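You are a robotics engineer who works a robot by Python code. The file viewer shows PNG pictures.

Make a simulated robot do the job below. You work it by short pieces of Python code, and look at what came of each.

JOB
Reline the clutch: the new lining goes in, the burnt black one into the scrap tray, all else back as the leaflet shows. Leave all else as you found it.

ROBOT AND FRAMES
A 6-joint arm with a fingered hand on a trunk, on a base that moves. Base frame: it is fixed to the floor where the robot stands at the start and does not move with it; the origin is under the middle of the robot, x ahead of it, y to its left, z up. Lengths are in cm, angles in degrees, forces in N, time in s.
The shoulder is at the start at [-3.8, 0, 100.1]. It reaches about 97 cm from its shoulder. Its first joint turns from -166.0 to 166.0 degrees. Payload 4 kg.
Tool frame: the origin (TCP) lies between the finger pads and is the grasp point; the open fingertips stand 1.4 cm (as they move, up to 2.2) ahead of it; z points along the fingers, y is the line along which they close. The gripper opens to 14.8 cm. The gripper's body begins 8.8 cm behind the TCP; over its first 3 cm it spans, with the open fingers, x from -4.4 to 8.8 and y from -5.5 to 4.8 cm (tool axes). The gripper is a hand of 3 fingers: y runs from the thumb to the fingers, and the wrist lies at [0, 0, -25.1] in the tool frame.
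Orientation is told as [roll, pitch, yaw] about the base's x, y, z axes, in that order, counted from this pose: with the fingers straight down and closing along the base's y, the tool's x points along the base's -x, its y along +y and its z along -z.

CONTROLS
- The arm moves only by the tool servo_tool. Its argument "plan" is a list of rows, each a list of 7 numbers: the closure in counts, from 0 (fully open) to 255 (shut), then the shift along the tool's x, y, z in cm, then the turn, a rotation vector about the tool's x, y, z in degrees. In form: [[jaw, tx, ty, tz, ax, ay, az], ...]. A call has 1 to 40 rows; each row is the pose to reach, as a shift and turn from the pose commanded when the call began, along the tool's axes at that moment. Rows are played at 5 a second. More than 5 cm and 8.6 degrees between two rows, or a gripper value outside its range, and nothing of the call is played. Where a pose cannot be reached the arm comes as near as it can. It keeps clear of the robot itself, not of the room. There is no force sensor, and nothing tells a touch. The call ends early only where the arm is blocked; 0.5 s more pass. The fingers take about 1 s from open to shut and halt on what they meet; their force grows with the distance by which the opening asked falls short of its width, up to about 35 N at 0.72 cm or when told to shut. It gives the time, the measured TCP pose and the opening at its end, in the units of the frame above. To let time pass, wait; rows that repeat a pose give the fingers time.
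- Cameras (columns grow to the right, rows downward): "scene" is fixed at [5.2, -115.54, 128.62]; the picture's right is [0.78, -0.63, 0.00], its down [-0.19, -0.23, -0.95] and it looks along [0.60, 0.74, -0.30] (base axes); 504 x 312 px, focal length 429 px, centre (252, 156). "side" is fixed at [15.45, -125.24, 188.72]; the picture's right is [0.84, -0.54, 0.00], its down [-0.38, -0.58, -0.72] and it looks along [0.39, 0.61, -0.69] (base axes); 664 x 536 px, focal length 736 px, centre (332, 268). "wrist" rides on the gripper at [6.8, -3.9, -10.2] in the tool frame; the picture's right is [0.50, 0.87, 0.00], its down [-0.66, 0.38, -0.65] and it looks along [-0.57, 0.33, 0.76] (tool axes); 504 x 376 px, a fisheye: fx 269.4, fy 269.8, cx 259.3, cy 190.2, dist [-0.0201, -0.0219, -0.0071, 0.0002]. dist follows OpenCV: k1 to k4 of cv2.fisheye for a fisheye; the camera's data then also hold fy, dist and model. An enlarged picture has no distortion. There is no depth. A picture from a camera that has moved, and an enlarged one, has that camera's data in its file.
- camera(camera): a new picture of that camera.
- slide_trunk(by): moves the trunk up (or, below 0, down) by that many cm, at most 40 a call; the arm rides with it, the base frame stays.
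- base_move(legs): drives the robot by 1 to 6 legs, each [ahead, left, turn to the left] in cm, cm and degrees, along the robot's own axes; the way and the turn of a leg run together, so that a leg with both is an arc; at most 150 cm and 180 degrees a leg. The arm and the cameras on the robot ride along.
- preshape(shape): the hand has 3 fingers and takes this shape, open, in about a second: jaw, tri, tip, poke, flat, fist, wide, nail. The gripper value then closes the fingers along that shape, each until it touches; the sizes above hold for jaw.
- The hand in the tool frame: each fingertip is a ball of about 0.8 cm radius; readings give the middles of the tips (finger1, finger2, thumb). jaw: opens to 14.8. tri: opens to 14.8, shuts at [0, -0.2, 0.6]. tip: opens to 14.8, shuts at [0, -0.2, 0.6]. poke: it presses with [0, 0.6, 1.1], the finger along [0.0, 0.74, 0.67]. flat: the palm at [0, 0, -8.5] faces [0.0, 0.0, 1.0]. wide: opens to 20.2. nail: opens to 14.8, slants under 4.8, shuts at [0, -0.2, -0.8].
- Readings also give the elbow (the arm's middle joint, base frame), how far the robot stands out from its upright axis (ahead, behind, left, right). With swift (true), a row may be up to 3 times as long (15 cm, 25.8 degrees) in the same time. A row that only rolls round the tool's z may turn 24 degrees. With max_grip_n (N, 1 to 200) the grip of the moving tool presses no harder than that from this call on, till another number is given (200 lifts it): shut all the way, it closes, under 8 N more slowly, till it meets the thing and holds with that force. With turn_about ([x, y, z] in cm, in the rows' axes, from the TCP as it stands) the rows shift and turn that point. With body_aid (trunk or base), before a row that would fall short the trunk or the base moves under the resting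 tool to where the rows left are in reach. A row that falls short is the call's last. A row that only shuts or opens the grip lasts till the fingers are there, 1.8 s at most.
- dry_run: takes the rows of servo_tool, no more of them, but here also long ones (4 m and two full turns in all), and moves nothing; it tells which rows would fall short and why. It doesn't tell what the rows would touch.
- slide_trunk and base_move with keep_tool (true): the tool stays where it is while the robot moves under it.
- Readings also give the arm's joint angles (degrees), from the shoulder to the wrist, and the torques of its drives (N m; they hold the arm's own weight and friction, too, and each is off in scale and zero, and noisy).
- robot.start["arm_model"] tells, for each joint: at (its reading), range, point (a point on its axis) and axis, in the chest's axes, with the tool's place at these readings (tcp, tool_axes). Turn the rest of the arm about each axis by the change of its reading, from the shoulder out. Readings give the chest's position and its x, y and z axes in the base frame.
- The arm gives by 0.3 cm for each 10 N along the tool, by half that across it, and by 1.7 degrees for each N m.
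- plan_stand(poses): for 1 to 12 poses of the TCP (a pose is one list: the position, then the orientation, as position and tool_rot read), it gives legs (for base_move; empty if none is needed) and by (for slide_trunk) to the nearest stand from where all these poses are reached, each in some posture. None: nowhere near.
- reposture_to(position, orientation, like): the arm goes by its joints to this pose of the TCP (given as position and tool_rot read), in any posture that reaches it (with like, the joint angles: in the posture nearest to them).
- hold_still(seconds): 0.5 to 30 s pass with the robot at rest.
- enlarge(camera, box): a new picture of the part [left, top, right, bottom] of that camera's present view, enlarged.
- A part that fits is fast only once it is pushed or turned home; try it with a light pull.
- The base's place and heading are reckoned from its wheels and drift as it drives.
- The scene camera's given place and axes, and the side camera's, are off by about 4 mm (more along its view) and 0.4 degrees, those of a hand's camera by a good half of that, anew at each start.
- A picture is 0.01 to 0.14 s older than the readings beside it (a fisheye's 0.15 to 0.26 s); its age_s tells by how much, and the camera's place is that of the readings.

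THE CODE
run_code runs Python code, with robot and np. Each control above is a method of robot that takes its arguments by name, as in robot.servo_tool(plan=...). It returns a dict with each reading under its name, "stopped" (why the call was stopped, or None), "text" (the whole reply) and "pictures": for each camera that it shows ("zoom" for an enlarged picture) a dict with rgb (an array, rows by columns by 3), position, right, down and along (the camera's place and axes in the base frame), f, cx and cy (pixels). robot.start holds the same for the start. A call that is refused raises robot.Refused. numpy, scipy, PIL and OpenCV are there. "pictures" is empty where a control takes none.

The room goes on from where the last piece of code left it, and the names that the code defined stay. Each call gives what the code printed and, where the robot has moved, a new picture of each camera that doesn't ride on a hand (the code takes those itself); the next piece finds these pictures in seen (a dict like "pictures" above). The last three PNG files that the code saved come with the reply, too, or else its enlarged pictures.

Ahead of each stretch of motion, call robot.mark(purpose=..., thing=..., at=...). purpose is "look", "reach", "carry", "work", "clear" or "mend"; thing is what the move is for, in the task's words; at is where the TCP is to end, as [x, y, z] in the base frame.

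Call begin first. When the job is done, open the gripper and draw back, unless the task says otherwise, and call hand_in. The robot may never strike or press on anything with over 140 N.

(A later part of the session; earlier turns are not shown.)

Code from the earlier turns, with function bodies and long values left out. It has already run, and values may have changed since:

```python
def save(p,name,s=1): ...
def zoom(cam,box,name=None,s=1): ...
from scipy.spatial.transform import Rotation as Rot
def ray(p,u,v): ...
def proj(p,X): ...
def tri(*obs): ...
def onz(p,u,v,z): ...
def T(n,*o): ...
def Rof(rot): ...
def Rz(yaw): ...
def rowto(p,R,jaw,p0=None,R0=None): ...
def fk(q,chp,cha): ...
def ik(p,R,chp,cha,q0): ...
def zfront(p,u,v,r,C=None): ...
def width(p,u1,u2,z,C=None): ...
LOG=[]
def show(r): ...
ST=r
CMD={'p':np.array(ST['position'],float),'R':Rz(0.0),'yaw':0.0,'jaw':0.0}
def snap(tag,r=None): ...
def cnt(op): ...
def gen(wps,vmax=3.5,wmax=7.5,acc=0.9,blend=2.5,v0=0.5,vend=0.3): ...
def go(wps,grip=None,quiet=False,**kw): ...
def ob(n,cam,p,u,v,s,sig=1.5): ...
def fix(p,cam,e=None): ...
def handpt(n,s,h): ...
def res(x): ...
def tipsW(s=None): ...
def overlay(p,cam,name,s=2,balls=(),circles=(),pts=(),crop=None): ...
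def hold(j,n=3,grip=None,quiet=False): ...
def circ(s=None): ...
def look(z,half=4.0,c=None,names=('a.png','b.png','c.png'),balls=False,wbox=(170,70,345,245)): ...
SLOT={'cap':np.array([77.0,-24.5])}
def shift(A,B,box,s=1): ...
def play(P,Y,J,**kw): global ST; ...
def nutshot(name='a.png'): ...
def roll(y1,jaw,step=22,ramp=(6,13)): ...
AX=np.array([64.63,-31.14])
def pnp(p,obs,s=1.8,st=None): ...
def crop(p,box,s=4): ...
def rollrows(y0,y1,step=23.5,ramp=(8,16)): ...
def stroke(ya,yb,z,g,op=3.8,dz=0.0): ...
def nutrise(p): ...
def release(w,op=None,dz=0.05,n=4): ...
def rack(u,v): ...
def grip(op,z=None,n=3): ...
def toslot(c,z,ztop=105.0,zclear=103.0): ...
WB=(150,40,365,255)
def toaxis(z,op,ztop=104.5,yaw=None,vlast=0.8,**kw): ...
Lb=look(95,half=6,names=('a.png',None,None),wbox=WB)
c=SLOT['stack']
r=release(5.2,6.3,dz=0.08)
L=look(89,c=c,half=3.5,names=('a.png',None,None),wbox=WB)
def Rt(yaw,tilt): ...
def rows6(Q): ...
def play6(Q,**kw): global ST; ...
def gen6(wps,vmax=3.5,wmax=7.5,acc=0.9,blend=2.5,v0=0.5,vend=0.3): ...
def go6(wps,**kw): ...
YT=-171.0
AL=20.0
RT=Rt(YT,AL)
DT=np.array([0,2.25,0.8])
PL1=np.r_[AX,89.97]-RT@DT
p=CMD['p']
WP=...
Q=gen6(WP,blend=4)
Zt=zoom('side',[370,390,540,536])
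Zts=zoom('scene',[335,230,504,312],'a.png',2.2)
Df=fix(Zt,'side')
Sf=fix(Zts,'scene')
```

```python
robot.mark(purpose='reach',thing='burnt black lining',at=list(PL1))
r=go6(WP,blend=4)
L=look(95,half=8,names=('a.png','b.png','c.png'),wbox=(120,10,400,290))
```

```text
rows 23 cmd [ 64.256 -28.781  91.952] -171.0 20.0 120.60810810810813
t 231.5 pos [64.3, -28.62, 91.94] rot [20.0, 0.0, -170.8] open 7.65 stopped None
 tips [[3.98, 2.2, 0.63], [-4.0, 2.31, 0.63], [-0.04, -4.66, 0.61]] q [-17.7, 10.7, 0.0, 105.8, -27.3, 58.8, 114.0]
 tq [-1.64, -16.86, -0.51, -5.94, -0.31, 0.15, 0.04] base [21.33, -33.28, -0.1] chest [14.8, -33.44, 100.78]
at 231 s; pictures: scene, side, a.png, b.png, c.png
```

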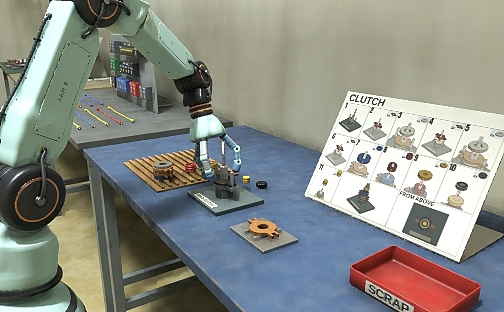

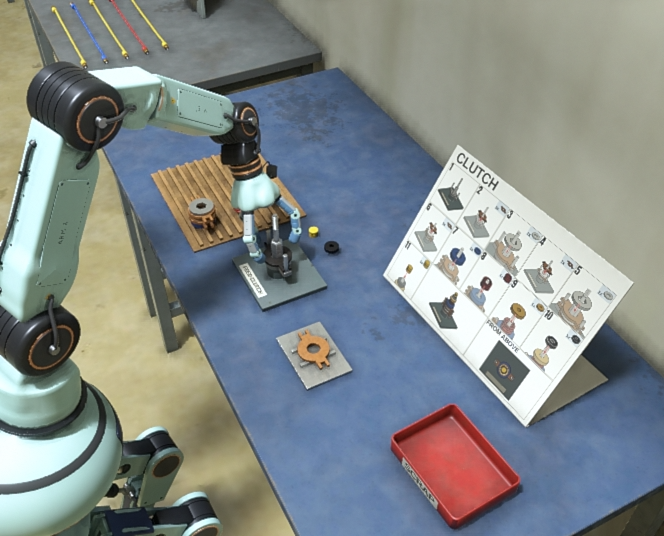

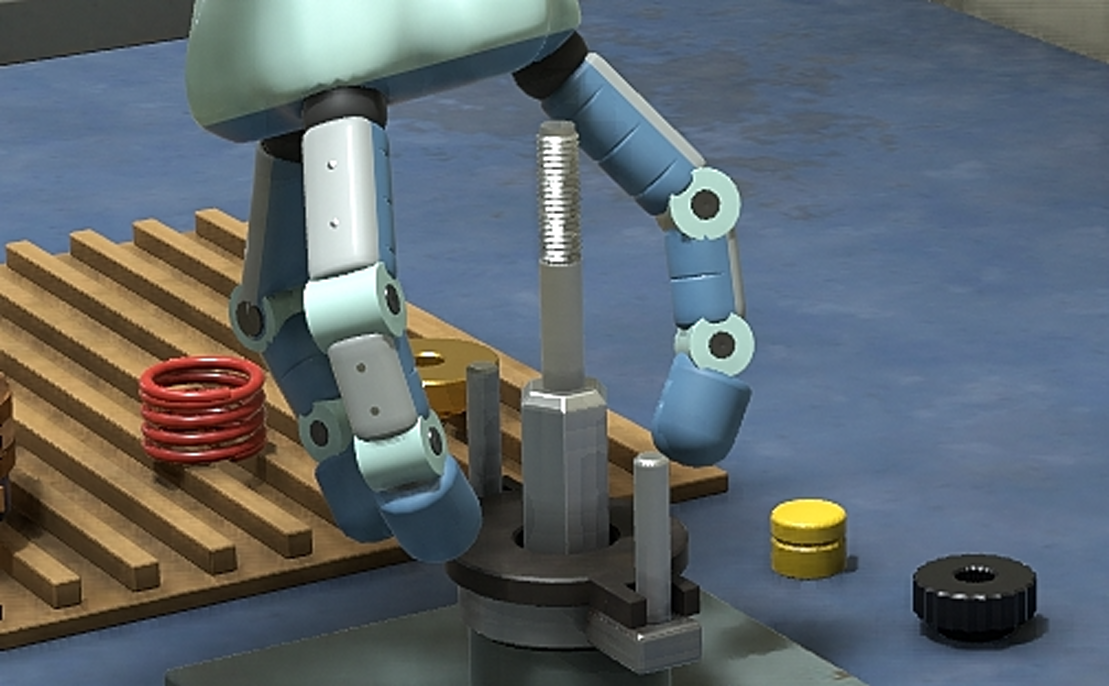

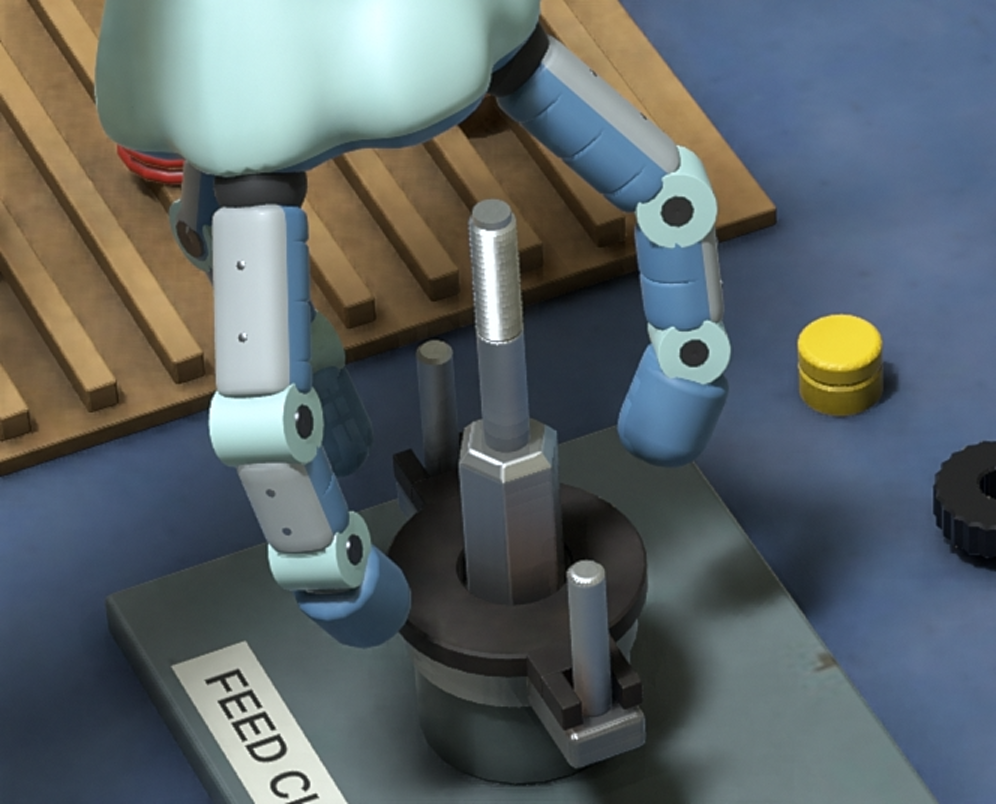

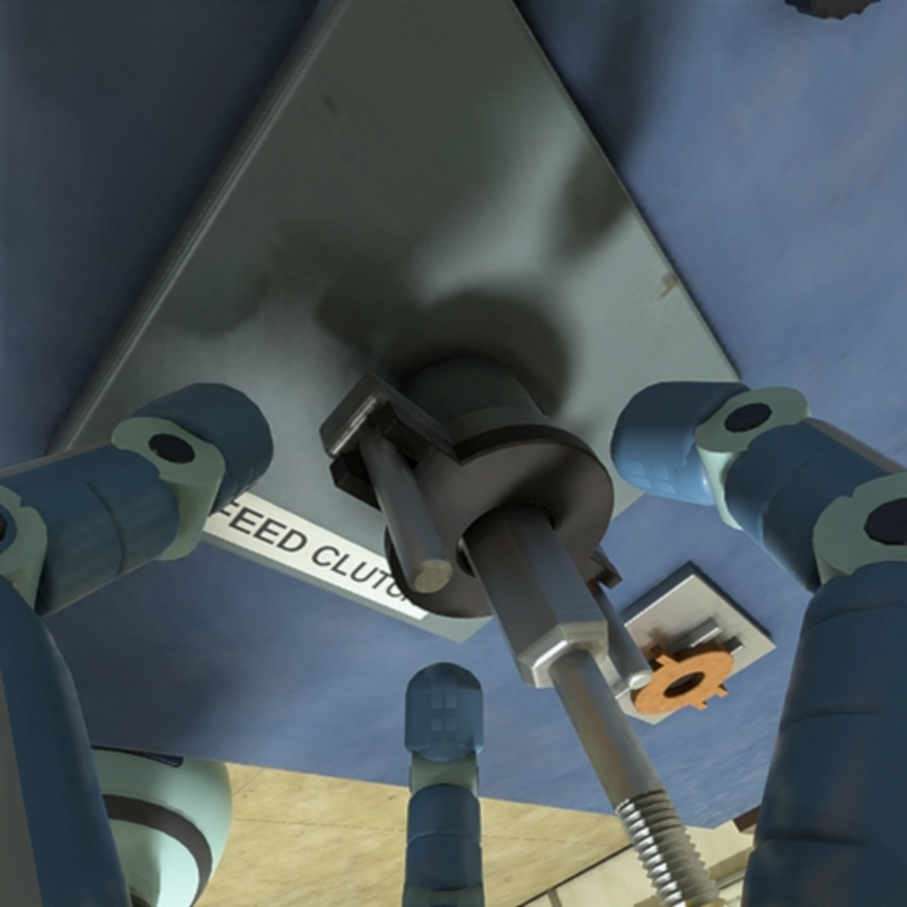

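```python
r=go6([(PL1+[0,0,-0.05],None,cnt(7.5),None,0.7)],vend=0.2)
robot.mark(purpose='carry',thing='burnt black lining',at=[64.5,-83,87])
q=np.r_[CMD['p'],YT,0,AL]
r=play6([np.r_[CMD['p'],YT,cnt(o),AL] for o in (6.9,6.4,6.15,6.15)]); show(r)
L=look(91,half=5,names=('a.png','b.png','c.png'),wbox=(150,60,380,290))
```

```text
rows 4 cmd [ 64.256 -28.781  89.902] -171.0 20.0 125.77702702702705
t 232.6 pos [64.26, -28.75, 89.81] rot [20.0, 0.0, -170.8] open 7.56 stopped None
 tips [[3.98, 2.2, 0.63], [-4.0, 2.31, 0.63], [-0.04, -4.66, 0.61]] q [-17.3, 12.4, 0.0, 107.2, -28.2, 56.0, 115.4]
 tq [-0.69, -16.47, -0.06, -6.71, -0.16, 0.26, 0.04] base [21.32, -33.28, -0.1] chest [14.78, -33.44, 100.78]
t 234.3 pos [64.27, -28.61, 89.91] rot [20.0, 0.0, -170.8] open 6.25 stopped None
 tips [[3.5, 2.01, 0.55], [-3.45, 1.96, 0.56], [0.01, -3.93, 0.61]] q [-17.4, 12.4, 0.0, 107.2, -28.2, 56.0, 115.4]
 tq [-0.9, -15.76, -0.25, -6.1, -0.25, 0.16, 0.02] base [21.32, -33.27, -0.1] chest [14.77, -33.44, 100.78]
at 234 s; pictures: scene, side, a.png, b.png, c.png
```

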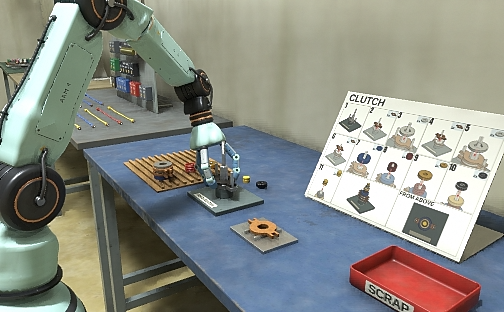

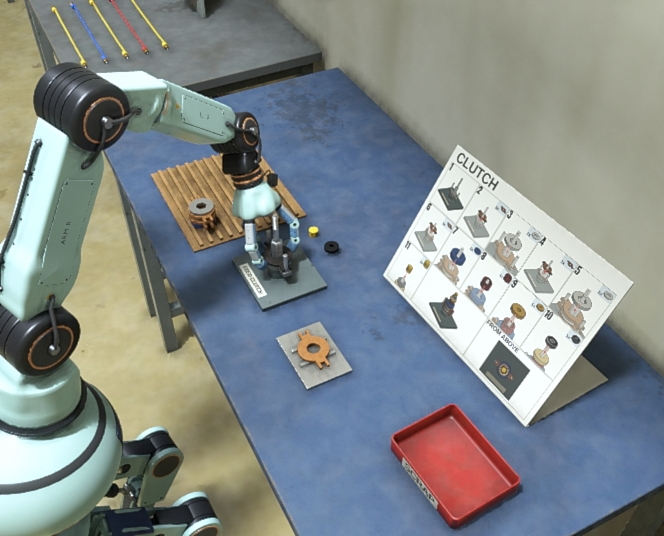

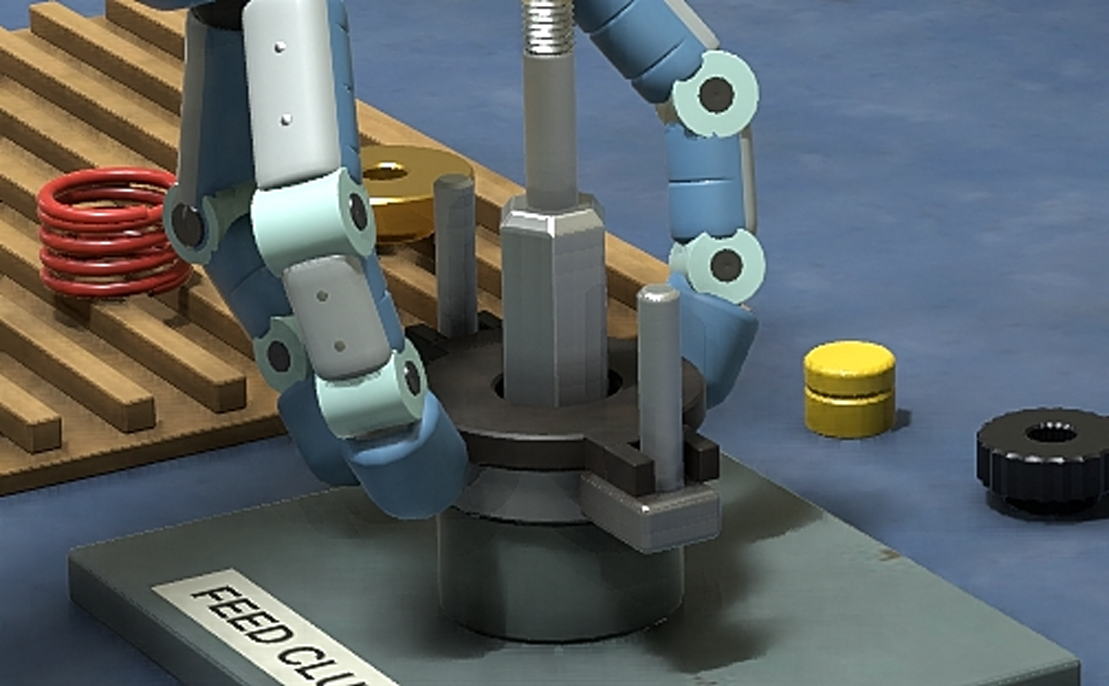

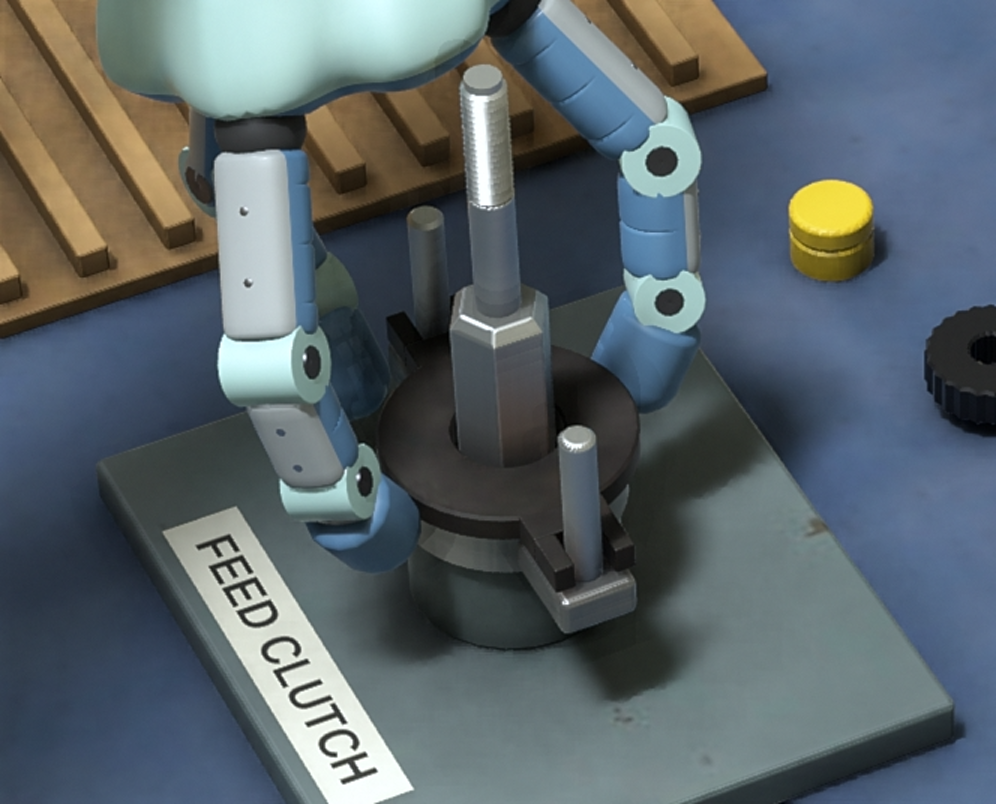

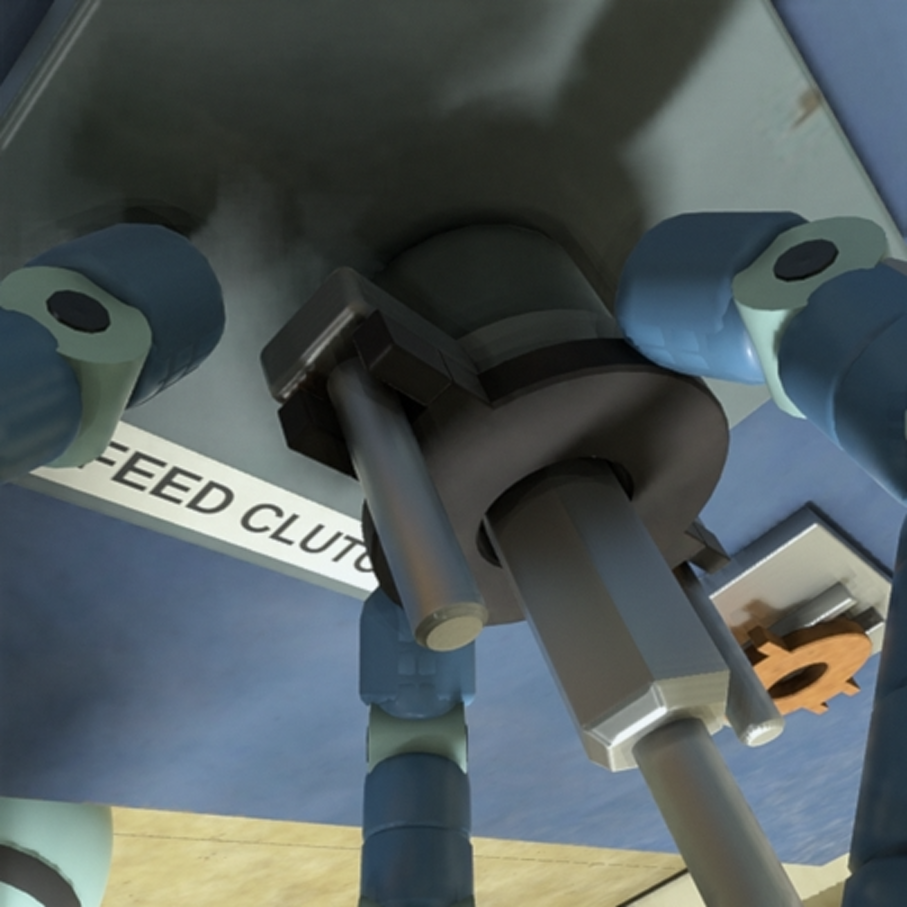

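```python
r=play6([np.r_[CMD['p'],YT,cnt(o),AL] for o in (5.65,5.65,5.65)]); show(r)
r=go6([(CMD['p']+[0,0,2.2],None,None,None,0.5)],v0=0.15,vend=0.2)
L=look(92,half=5,names=('a.png','b.png','c.png'),wbox=(150,60,380,290))
```

```text
t 235.8 pos [64.26, -28.74, 89.91] rot [20.0, 0.0, -171.0] open 5.75 stopped None
 tips [[3.52, 1.79, 0.65], [-3.32, 1.84, 0.55], [0.01, -3.28, 0.45]] q [-17.3, 12.4, 0.0, 107.2, -28.3, 56.0, 115.4]
 tq [-2.66, -15.93, -0.58, -6.13, 0.37, -0.11, -0.04] base [21.33, -33.28, -0.1] chest [14.78, -33.46, 100.78]
rows 5 cmd [ 64.256 -28.781  92.102] -171.0 20.0 157.652027027027
t 237.3 pos [64.13, -28.72, 92.18] rot [19.9, 0.1, -170.8] open 5.76 stopped None
 tips [[3.41, 1.89, 0.71], [-3.42, 1.92, 0.57], [0.0, -3.72, 0.47]] q [-17.5, 10.4, 0.0, 106.0, -27.2, 58.8, 113.8]
 tq [-1.72, -15.79, -0.26, -6.68, -0.33, 0.32, 0.07] base [21.33, -33.28, -0.1] chest [14.78, -33.44, 100.78]
at 237 s; pictures: scene, side, a.png, b.png, c.png
```

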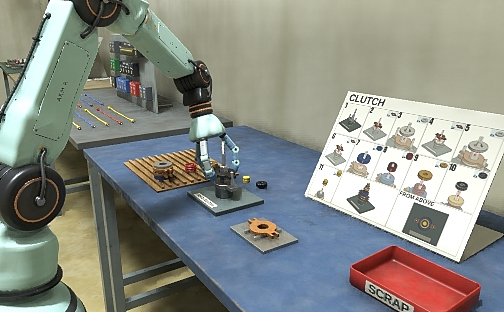

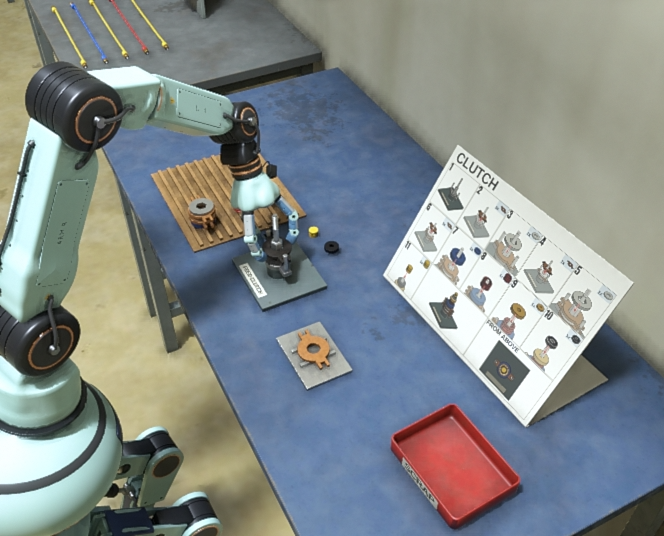

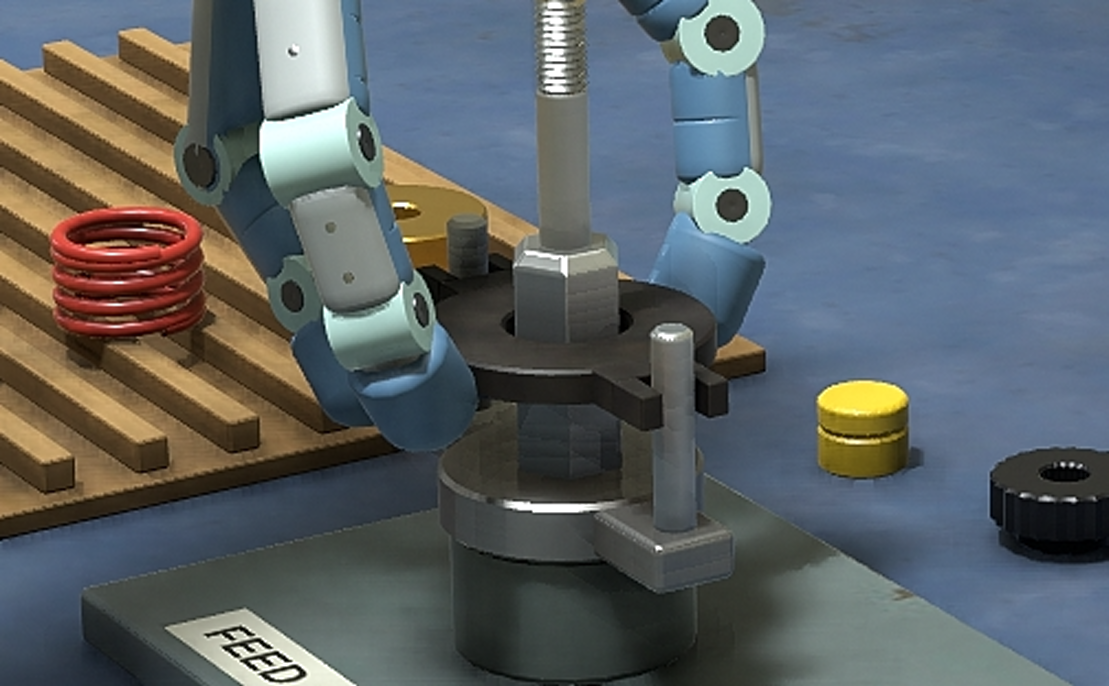

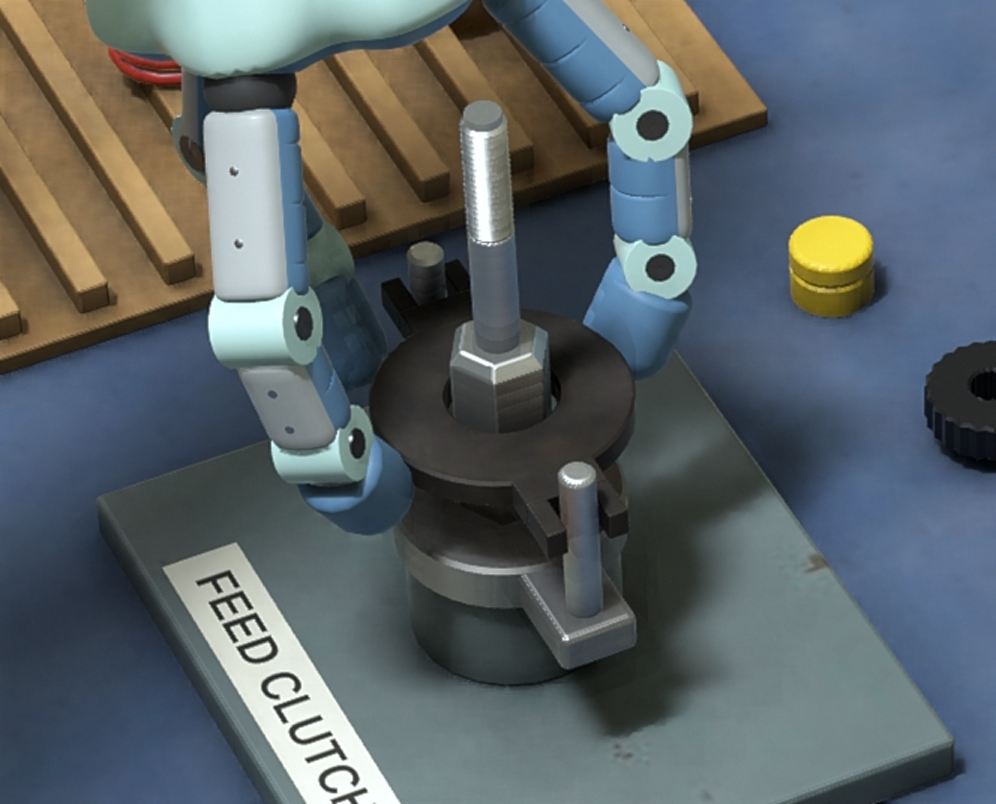

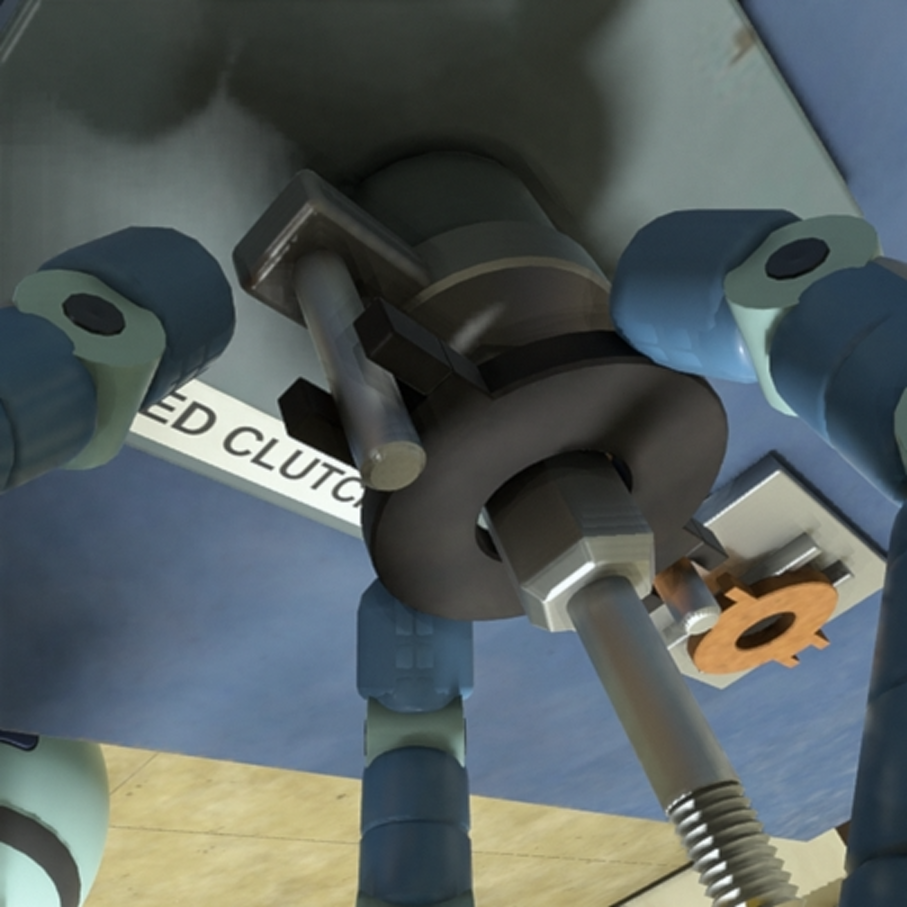

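```python
for a_,b_ in [((155,255),(107,385)),((484,79),(385,253)),((851,492),(950,511))]:
    X,e=tri((Df,a_[0]/1.5,a_[1]/1.5),(Sf,b_[0]/2.2,b_[1]/2.2)); print(X,e)
for a_ in [(155,255),(484,79),(851,492),(500,709),(325,160),(680,290),(680,602),(325,492)]: print(onz(Df,a_[0]/1.5,a_[1]/1.5,X[2]))
r=go6([((*PL1[:2],99.3),None,None,None,0.9)],v0=0.3)
L=look(99,half=5,names=('a.png',None,'c.png'),wbox=(150,60,380,290))
```

```text
[ 59.652 -76.123  88.243] [0.01, 0.01]
[ 71.739 -76.542  88.127] [0.06, 0.06]
[ 71.325 -92.8    88.135] [0.05, 0.05]
[ 59.697 -76.063  88.135]
[ 71.718 -76.487  88.135]
[ 71.319 -92.751  88.135]
[ 59.006 -92.393  88.135]
[ 65.885 -76.165  88.135]
[ 71.712 -85.275  88.135]
[ 65.106 -92.669  88.135]
[ 59.086 -84.8    88.135]
rows 9 cmd [ 64.256 -28.781  99.3  ] -171.0 20.0 157.652027027027
t 239.6 pos [64.2, -28.71, 99.26] rot [19.9, 0.0, -170.8] open 5.78 stopped None
 tips [[3.24, 1.8, 0.66], [-3.28, 1.74, 0.54], [0.0, -3.72, 0.47]] q [-18.1, 5.7, 0.0, 99.8, -24.9, 68.8, 109.0]
 tq [-1.08, -14.84, -0.17, -7.11, -0.42, 0.18, 0.06] base [21.33, -33.28, -0.1] chest [14.78, -33.44, 100.78]
at 240 s; pictures: scene, side, a.png, c.png
```

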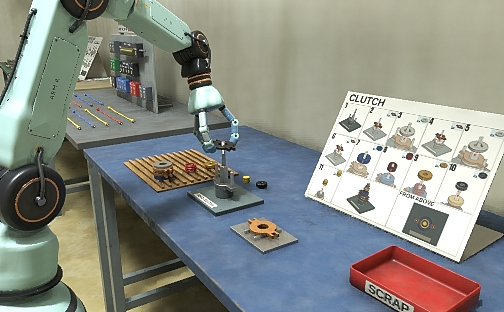

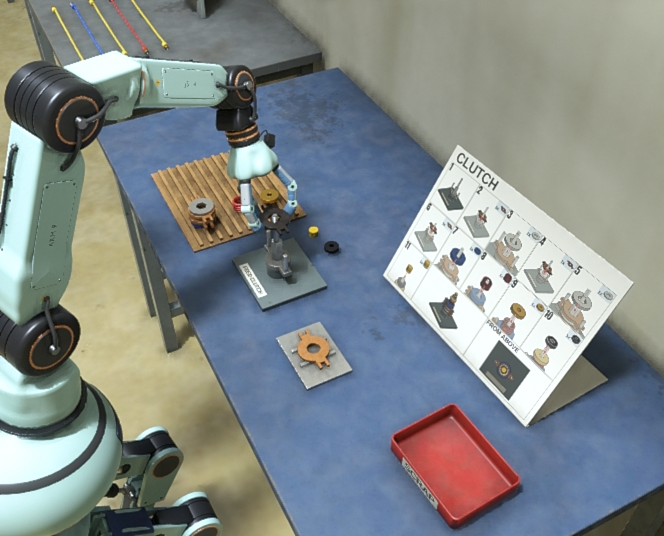

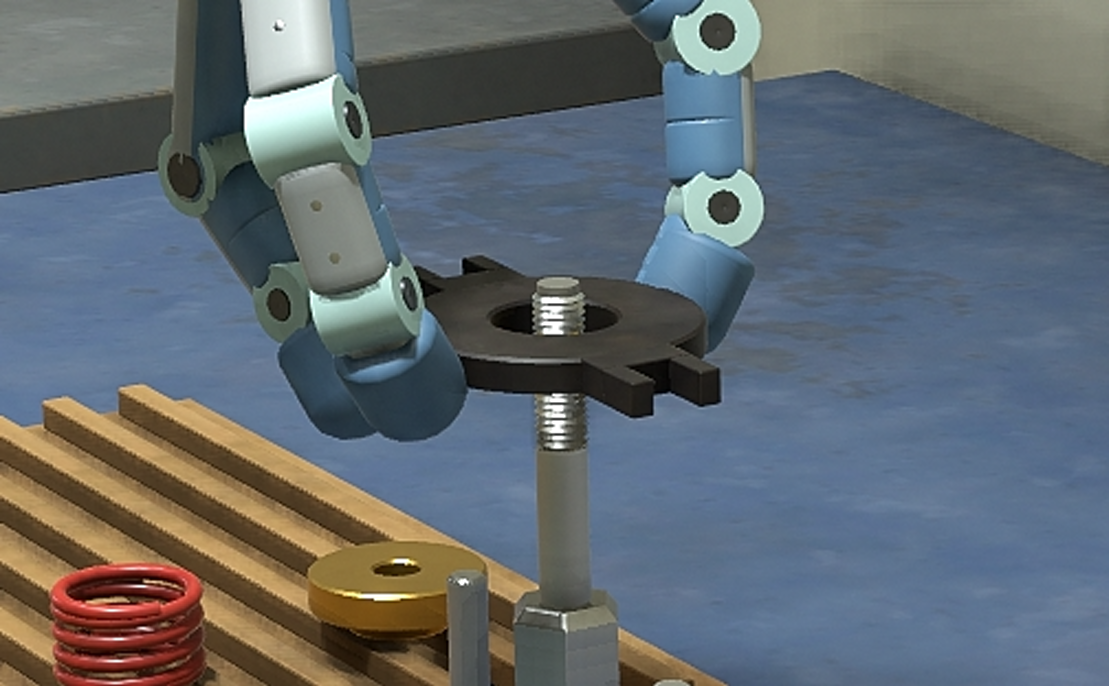

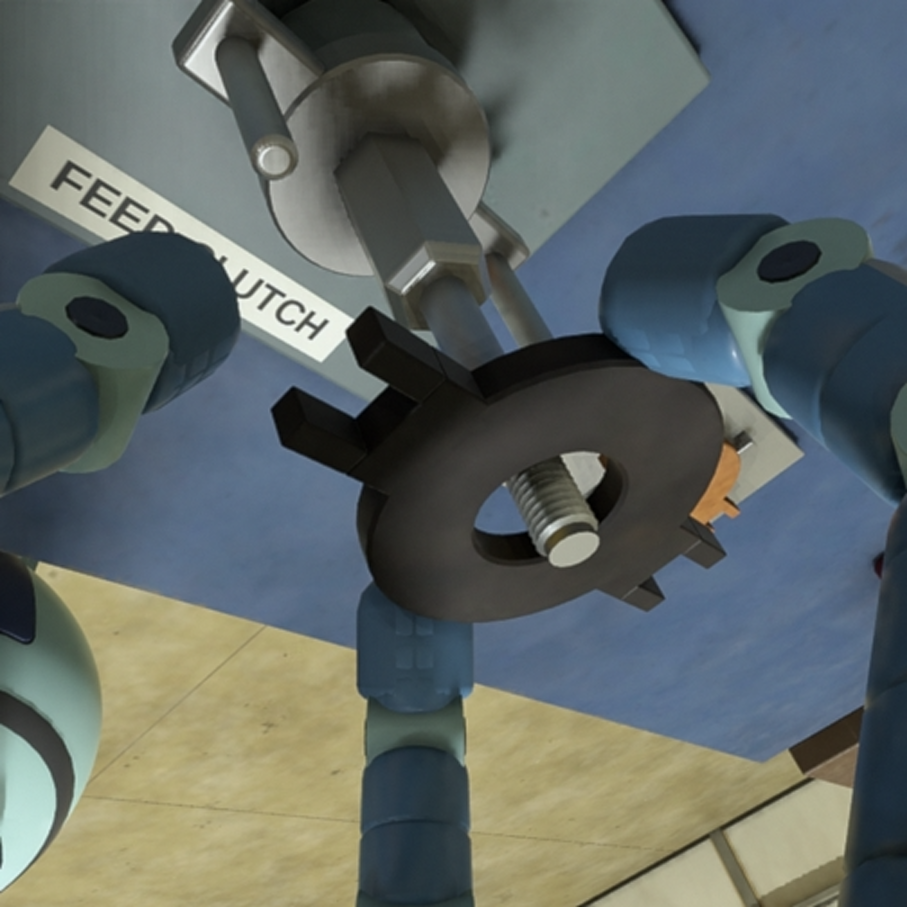

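```python
YS,AS=-182.0,8.0
PS=np.array([65.33,-86.0,87.0])-Rt(YS,AS)@np.array([0,2.1,0.7]); print(PS)
j=cnt(5.35)
WP=[((*PL1[:2],102.5),None,j,None,1.0),((*PL1[:2],106.5),None,j,None),((64.5,-42,106),None,j,None),((PS[0],PS[1]+2,98),YS,j,AS),((*PS[:2],93),YS,j,AS),((*PS[:2],PS[2]+3.0),YS,j,AS,1.5)]
Q=gen6(WP,blend=4,vmax=3.0,acc=0.6); print(len(Q))
d=robot.dry_run(plan=rows6(list(Q)+[np.r_[PS,YS,j,AS]]))['text']; print(d)
if d.startswith('every row'):
    r=play6(Q); show(r)
    L=look(89,c=PS[:2],half=7,names=('a.png','b.png','c.png'),wbox=(100,0,420,320))
```

```text
[ 65.406 -83.824  87.401]
34
every row is in reach
fingertips at the last pose, as now bent (base frame): [[68.7, -85.7, 87.1], [62.1, -85.4, 87.1], [65.6, -80.1, 86.3]]
t 246.9 pos [65.4, -83.65, 90.29] rot [8.0, 0.0, 178.1] open 5.46 stopped None
 tips [[3.24, 1.8, 0.66], [-3.28, 1.74, 0.54], [-0.12, -3.44, 0.54]] q [46.9, 45.4, 0.0, 49.9, 2.6, 71.3, 45.5]
 tq [3.14, -25.71, -0.34, -7.62, -0.07, -0.09, 0.03] base [21.33, -33.28, -0.1] chest [14.78, -33.44, 100.78]
at 247 s; pictures: scene, side, a.png, b.png, c.png
```

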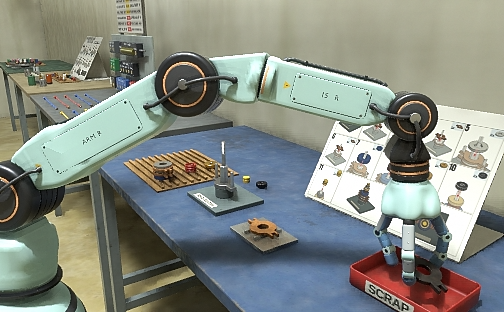

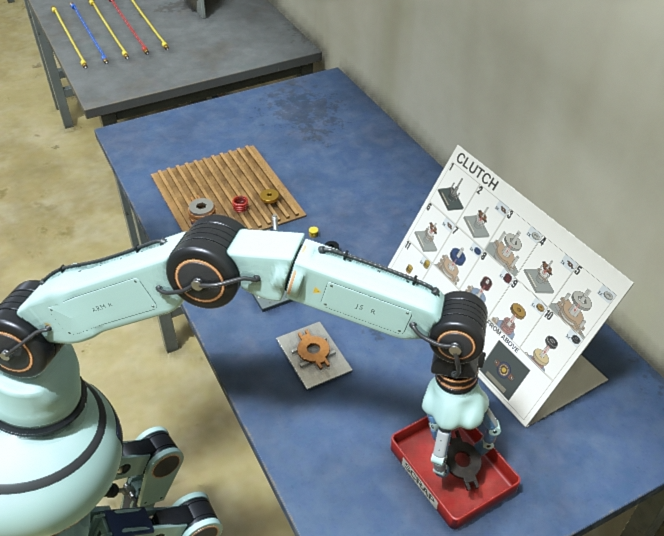

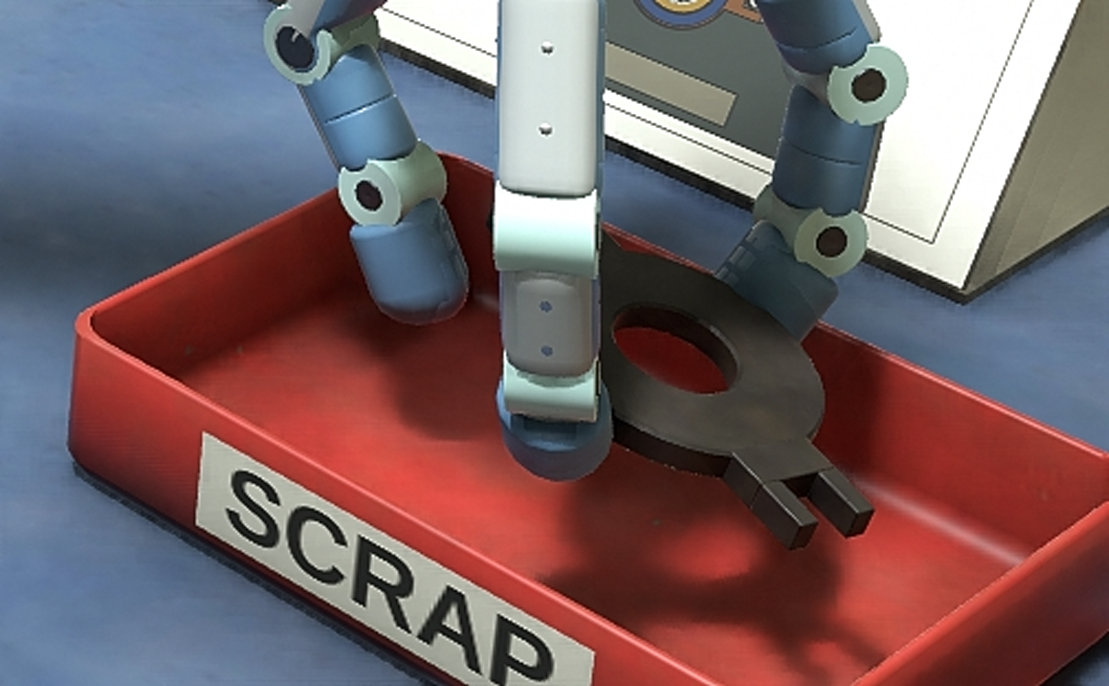

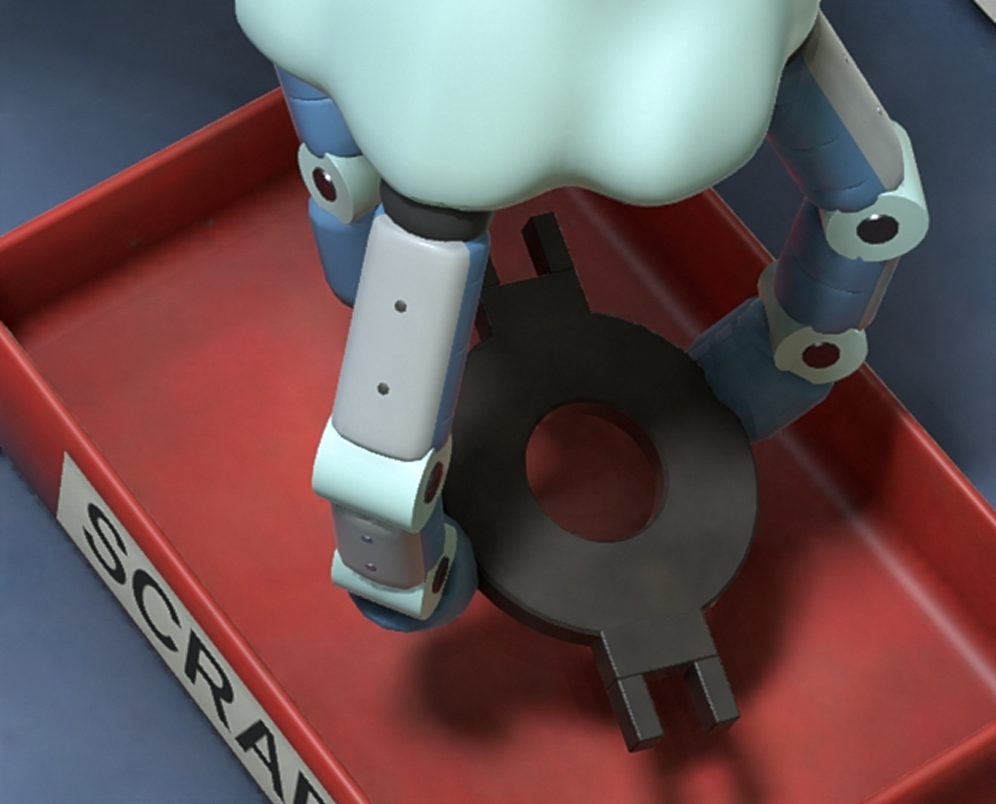

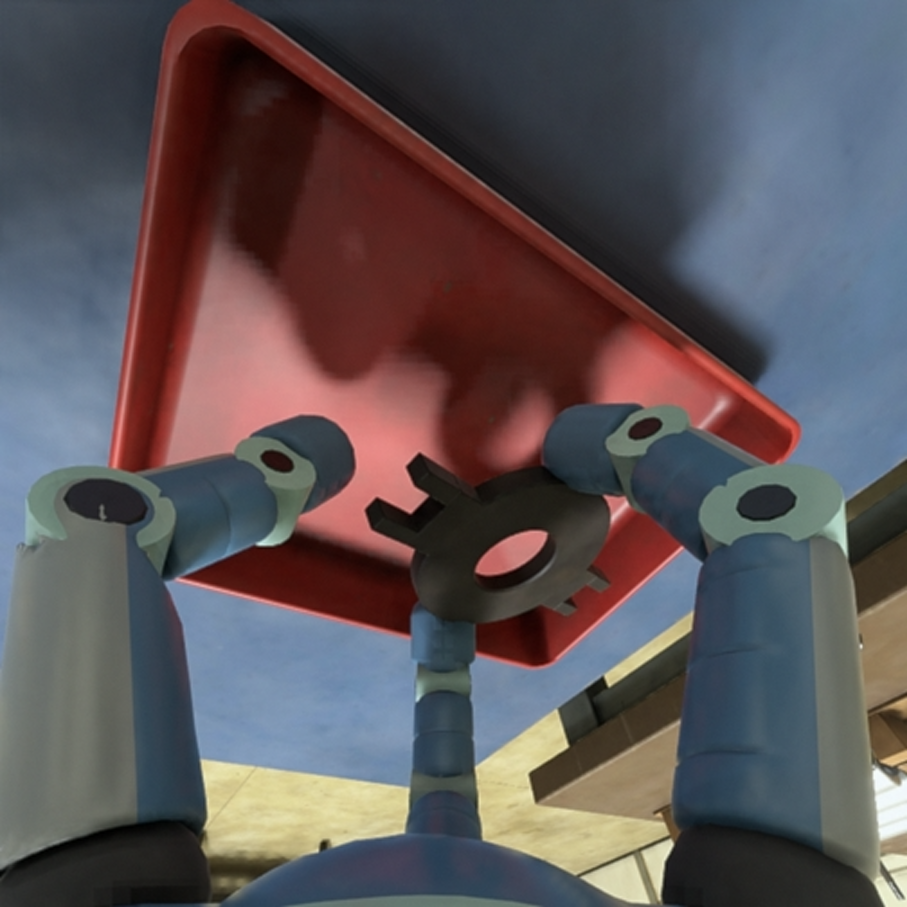

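```python
Wf=fix(L[2],'wrist')
e=[onz(Wf,u/1.8,v/1.8,88.15) for u,v in [(300,55),(600,275),(250,600),(500,662)]]; print(np.array(e))
xm=np.mean([np.interp(-86,[e[1][1],e[0][1]],[e[1][0],e[0][0]]),np.interp(-86,[e[3][1],e[2][1]],[e[3][0],e[2][0]])]); print('mid x',xm)
dx=float(np.clip(xm-65.33,-0.4,0.4))
r=go6([((PS[0]+dx,PS[1],87.5),None,None,None,0.8)],vend=0.2)
robot.mark(purpose='clear',thing='burnt black lining',at=[*PS[:2],96])
r=play6([np.r_[CMD['p'],YS,cnt(o),AS] for o in (5.8,6.1,6.4,6.6)]); show(r)
L=look(87,c=PS[:2],half=7,names=('a.png','b.png',None),wbox=(100,0,420,320))
```

```text
[[ 72.219 -77.678  88.15 ]
 [ 72.028 -84.253  88.15 ]
 [ 59.09  -79.824  88.15 ]
 [ 58.733 -90.094  88.15 ]]
mid x 65.45147431258657
rows 4 cmd [ 65.527 -83.824  87.5  ] -182.0 8.0 162.82094594594597
t 248.1 pos [65.69, -83.81, 87.65] rot [8.0, 0.0, 178.1] open 5.45 stopped None
 tips [[3.14, 1.75, 0.61], [-3.28, 1.74, 0.54], [-0.12, -3.44, 0.54]] q [46.4, 47.0, 0.0, 51.5, 2.5, 68.1, 45.8]
 tq [3.43, -25.79, -0.11, -7.45, -0.02, -0.09, 0.01] base [21.33, -33.28, -0.1] chest [14.79, -33.45, 100.78]
t 249.8 pos [65.67, -83.82, 87.69] rot [8.0, 0.0, 178.1] open 6.47 stopped None
 tips [[3.26, 2.08, 0.54], [-3.32, 2.16, 0.47], [0.02, -4.11, 0.64]] q [46.5, 46.9, 0.0, 51.5, 2.5, 68.1, 45.8]
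 tq [2.85, -25.85, -0.62, -7.42, -0.05, 0.0, 0.01] base [21.33, -33.28, -0.1] chest [14.78, -33.44, 100.78]
at 250 s; pictures: scene, side, a.png, b.png
```

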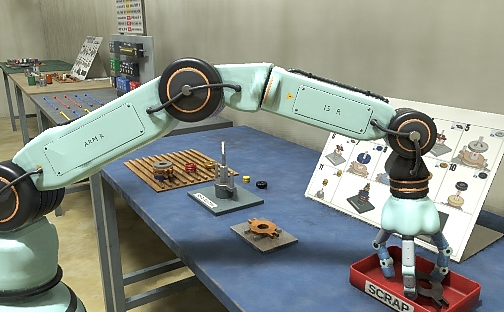

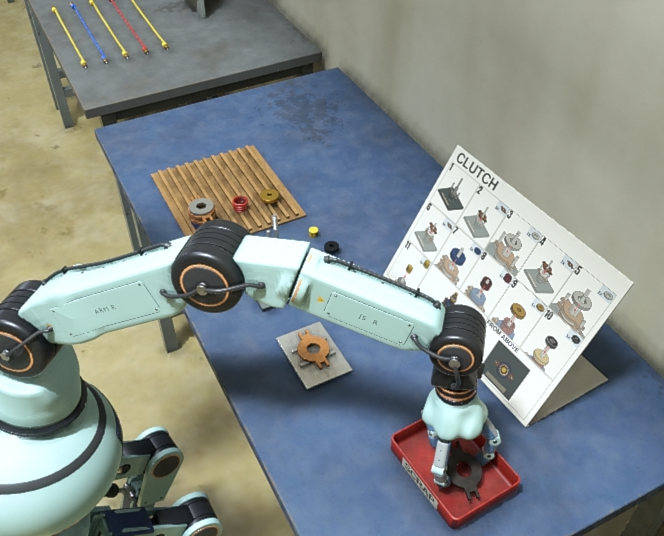

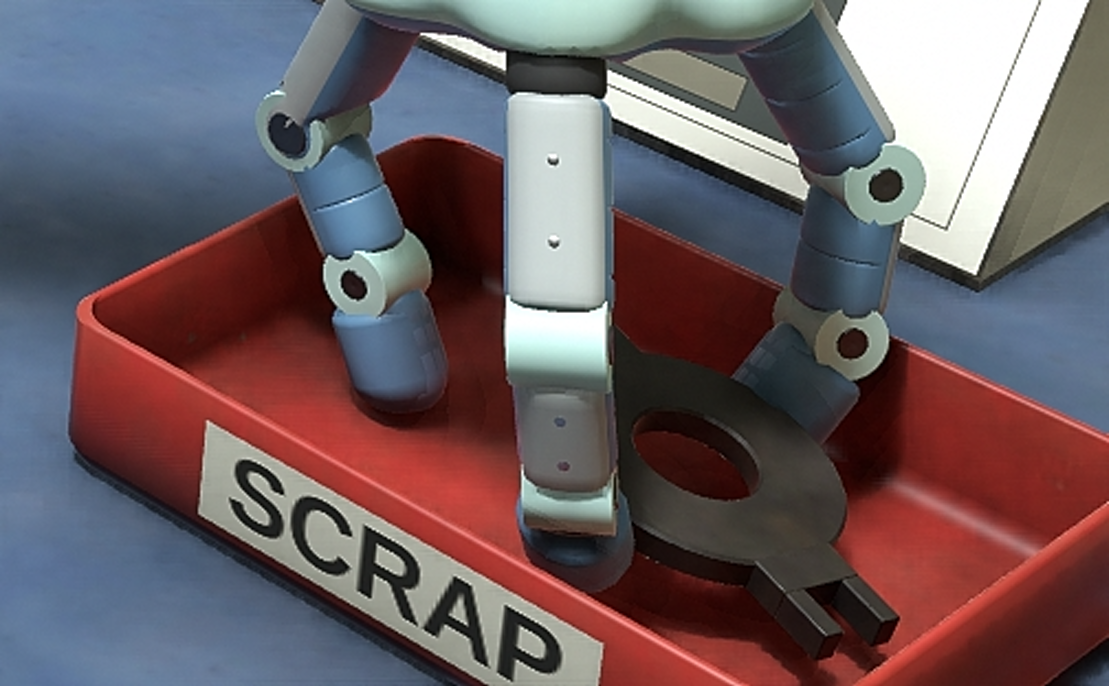

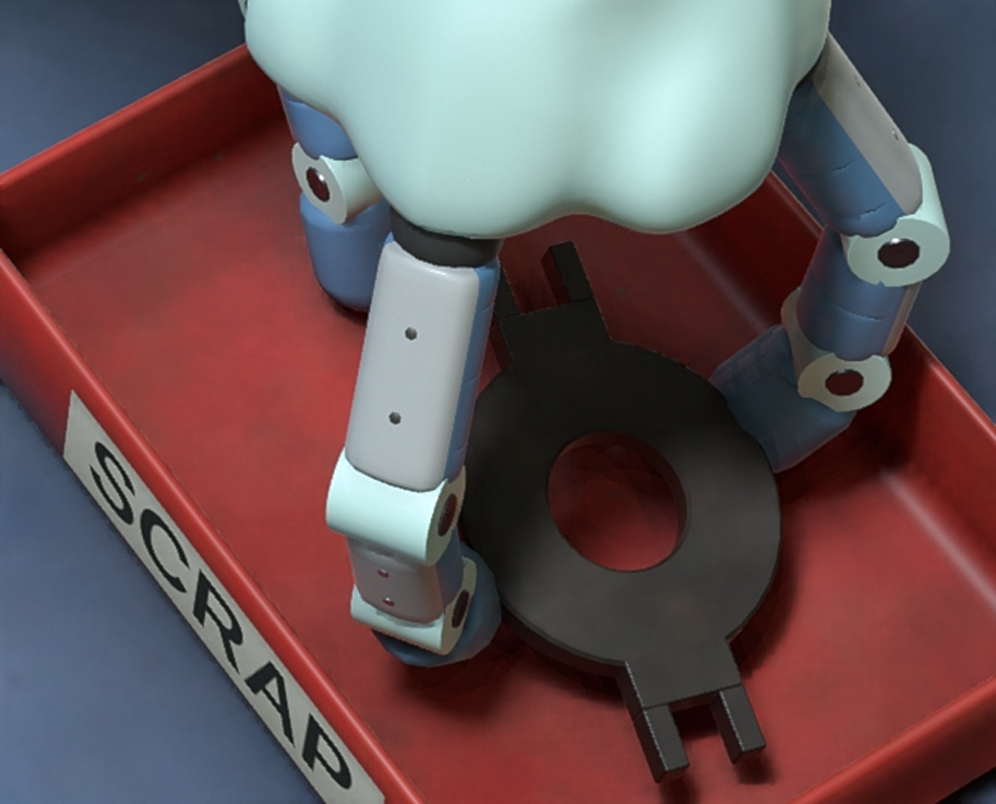

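```python
r=play6([np.r_[CMD['p']-[0.08,0,0],YS,cnt(o),AS] for o in (7.0,7.15,7.15)]); show(r)
L=look(87,c=PS[:2],half=7,names=('a.png','b.png',None),wbox=(100,0,420,320))
```

```text
t 251.5 pos [65.52, -83.7, 87.51] rot [8.0, 0.0, 178.1] open 6.79 stopped None
 tips [[3.32, 2.21, 0.47], [-3.32, 2.16, 0.47], [0.02, -4.35, 0.57]] q [46.6, 46.8, 0.0, 52.0, 2.5, 67.9, 45.7]
 tq [2.58, -25.52, -0.1, -7.75, -0.06, 0.03, 0.04] base [21.33, -33.28, -0.1] chest [14.78, -33.44, 100.78]
at 252 s; pictures: scene, side, a.png, b.png
```

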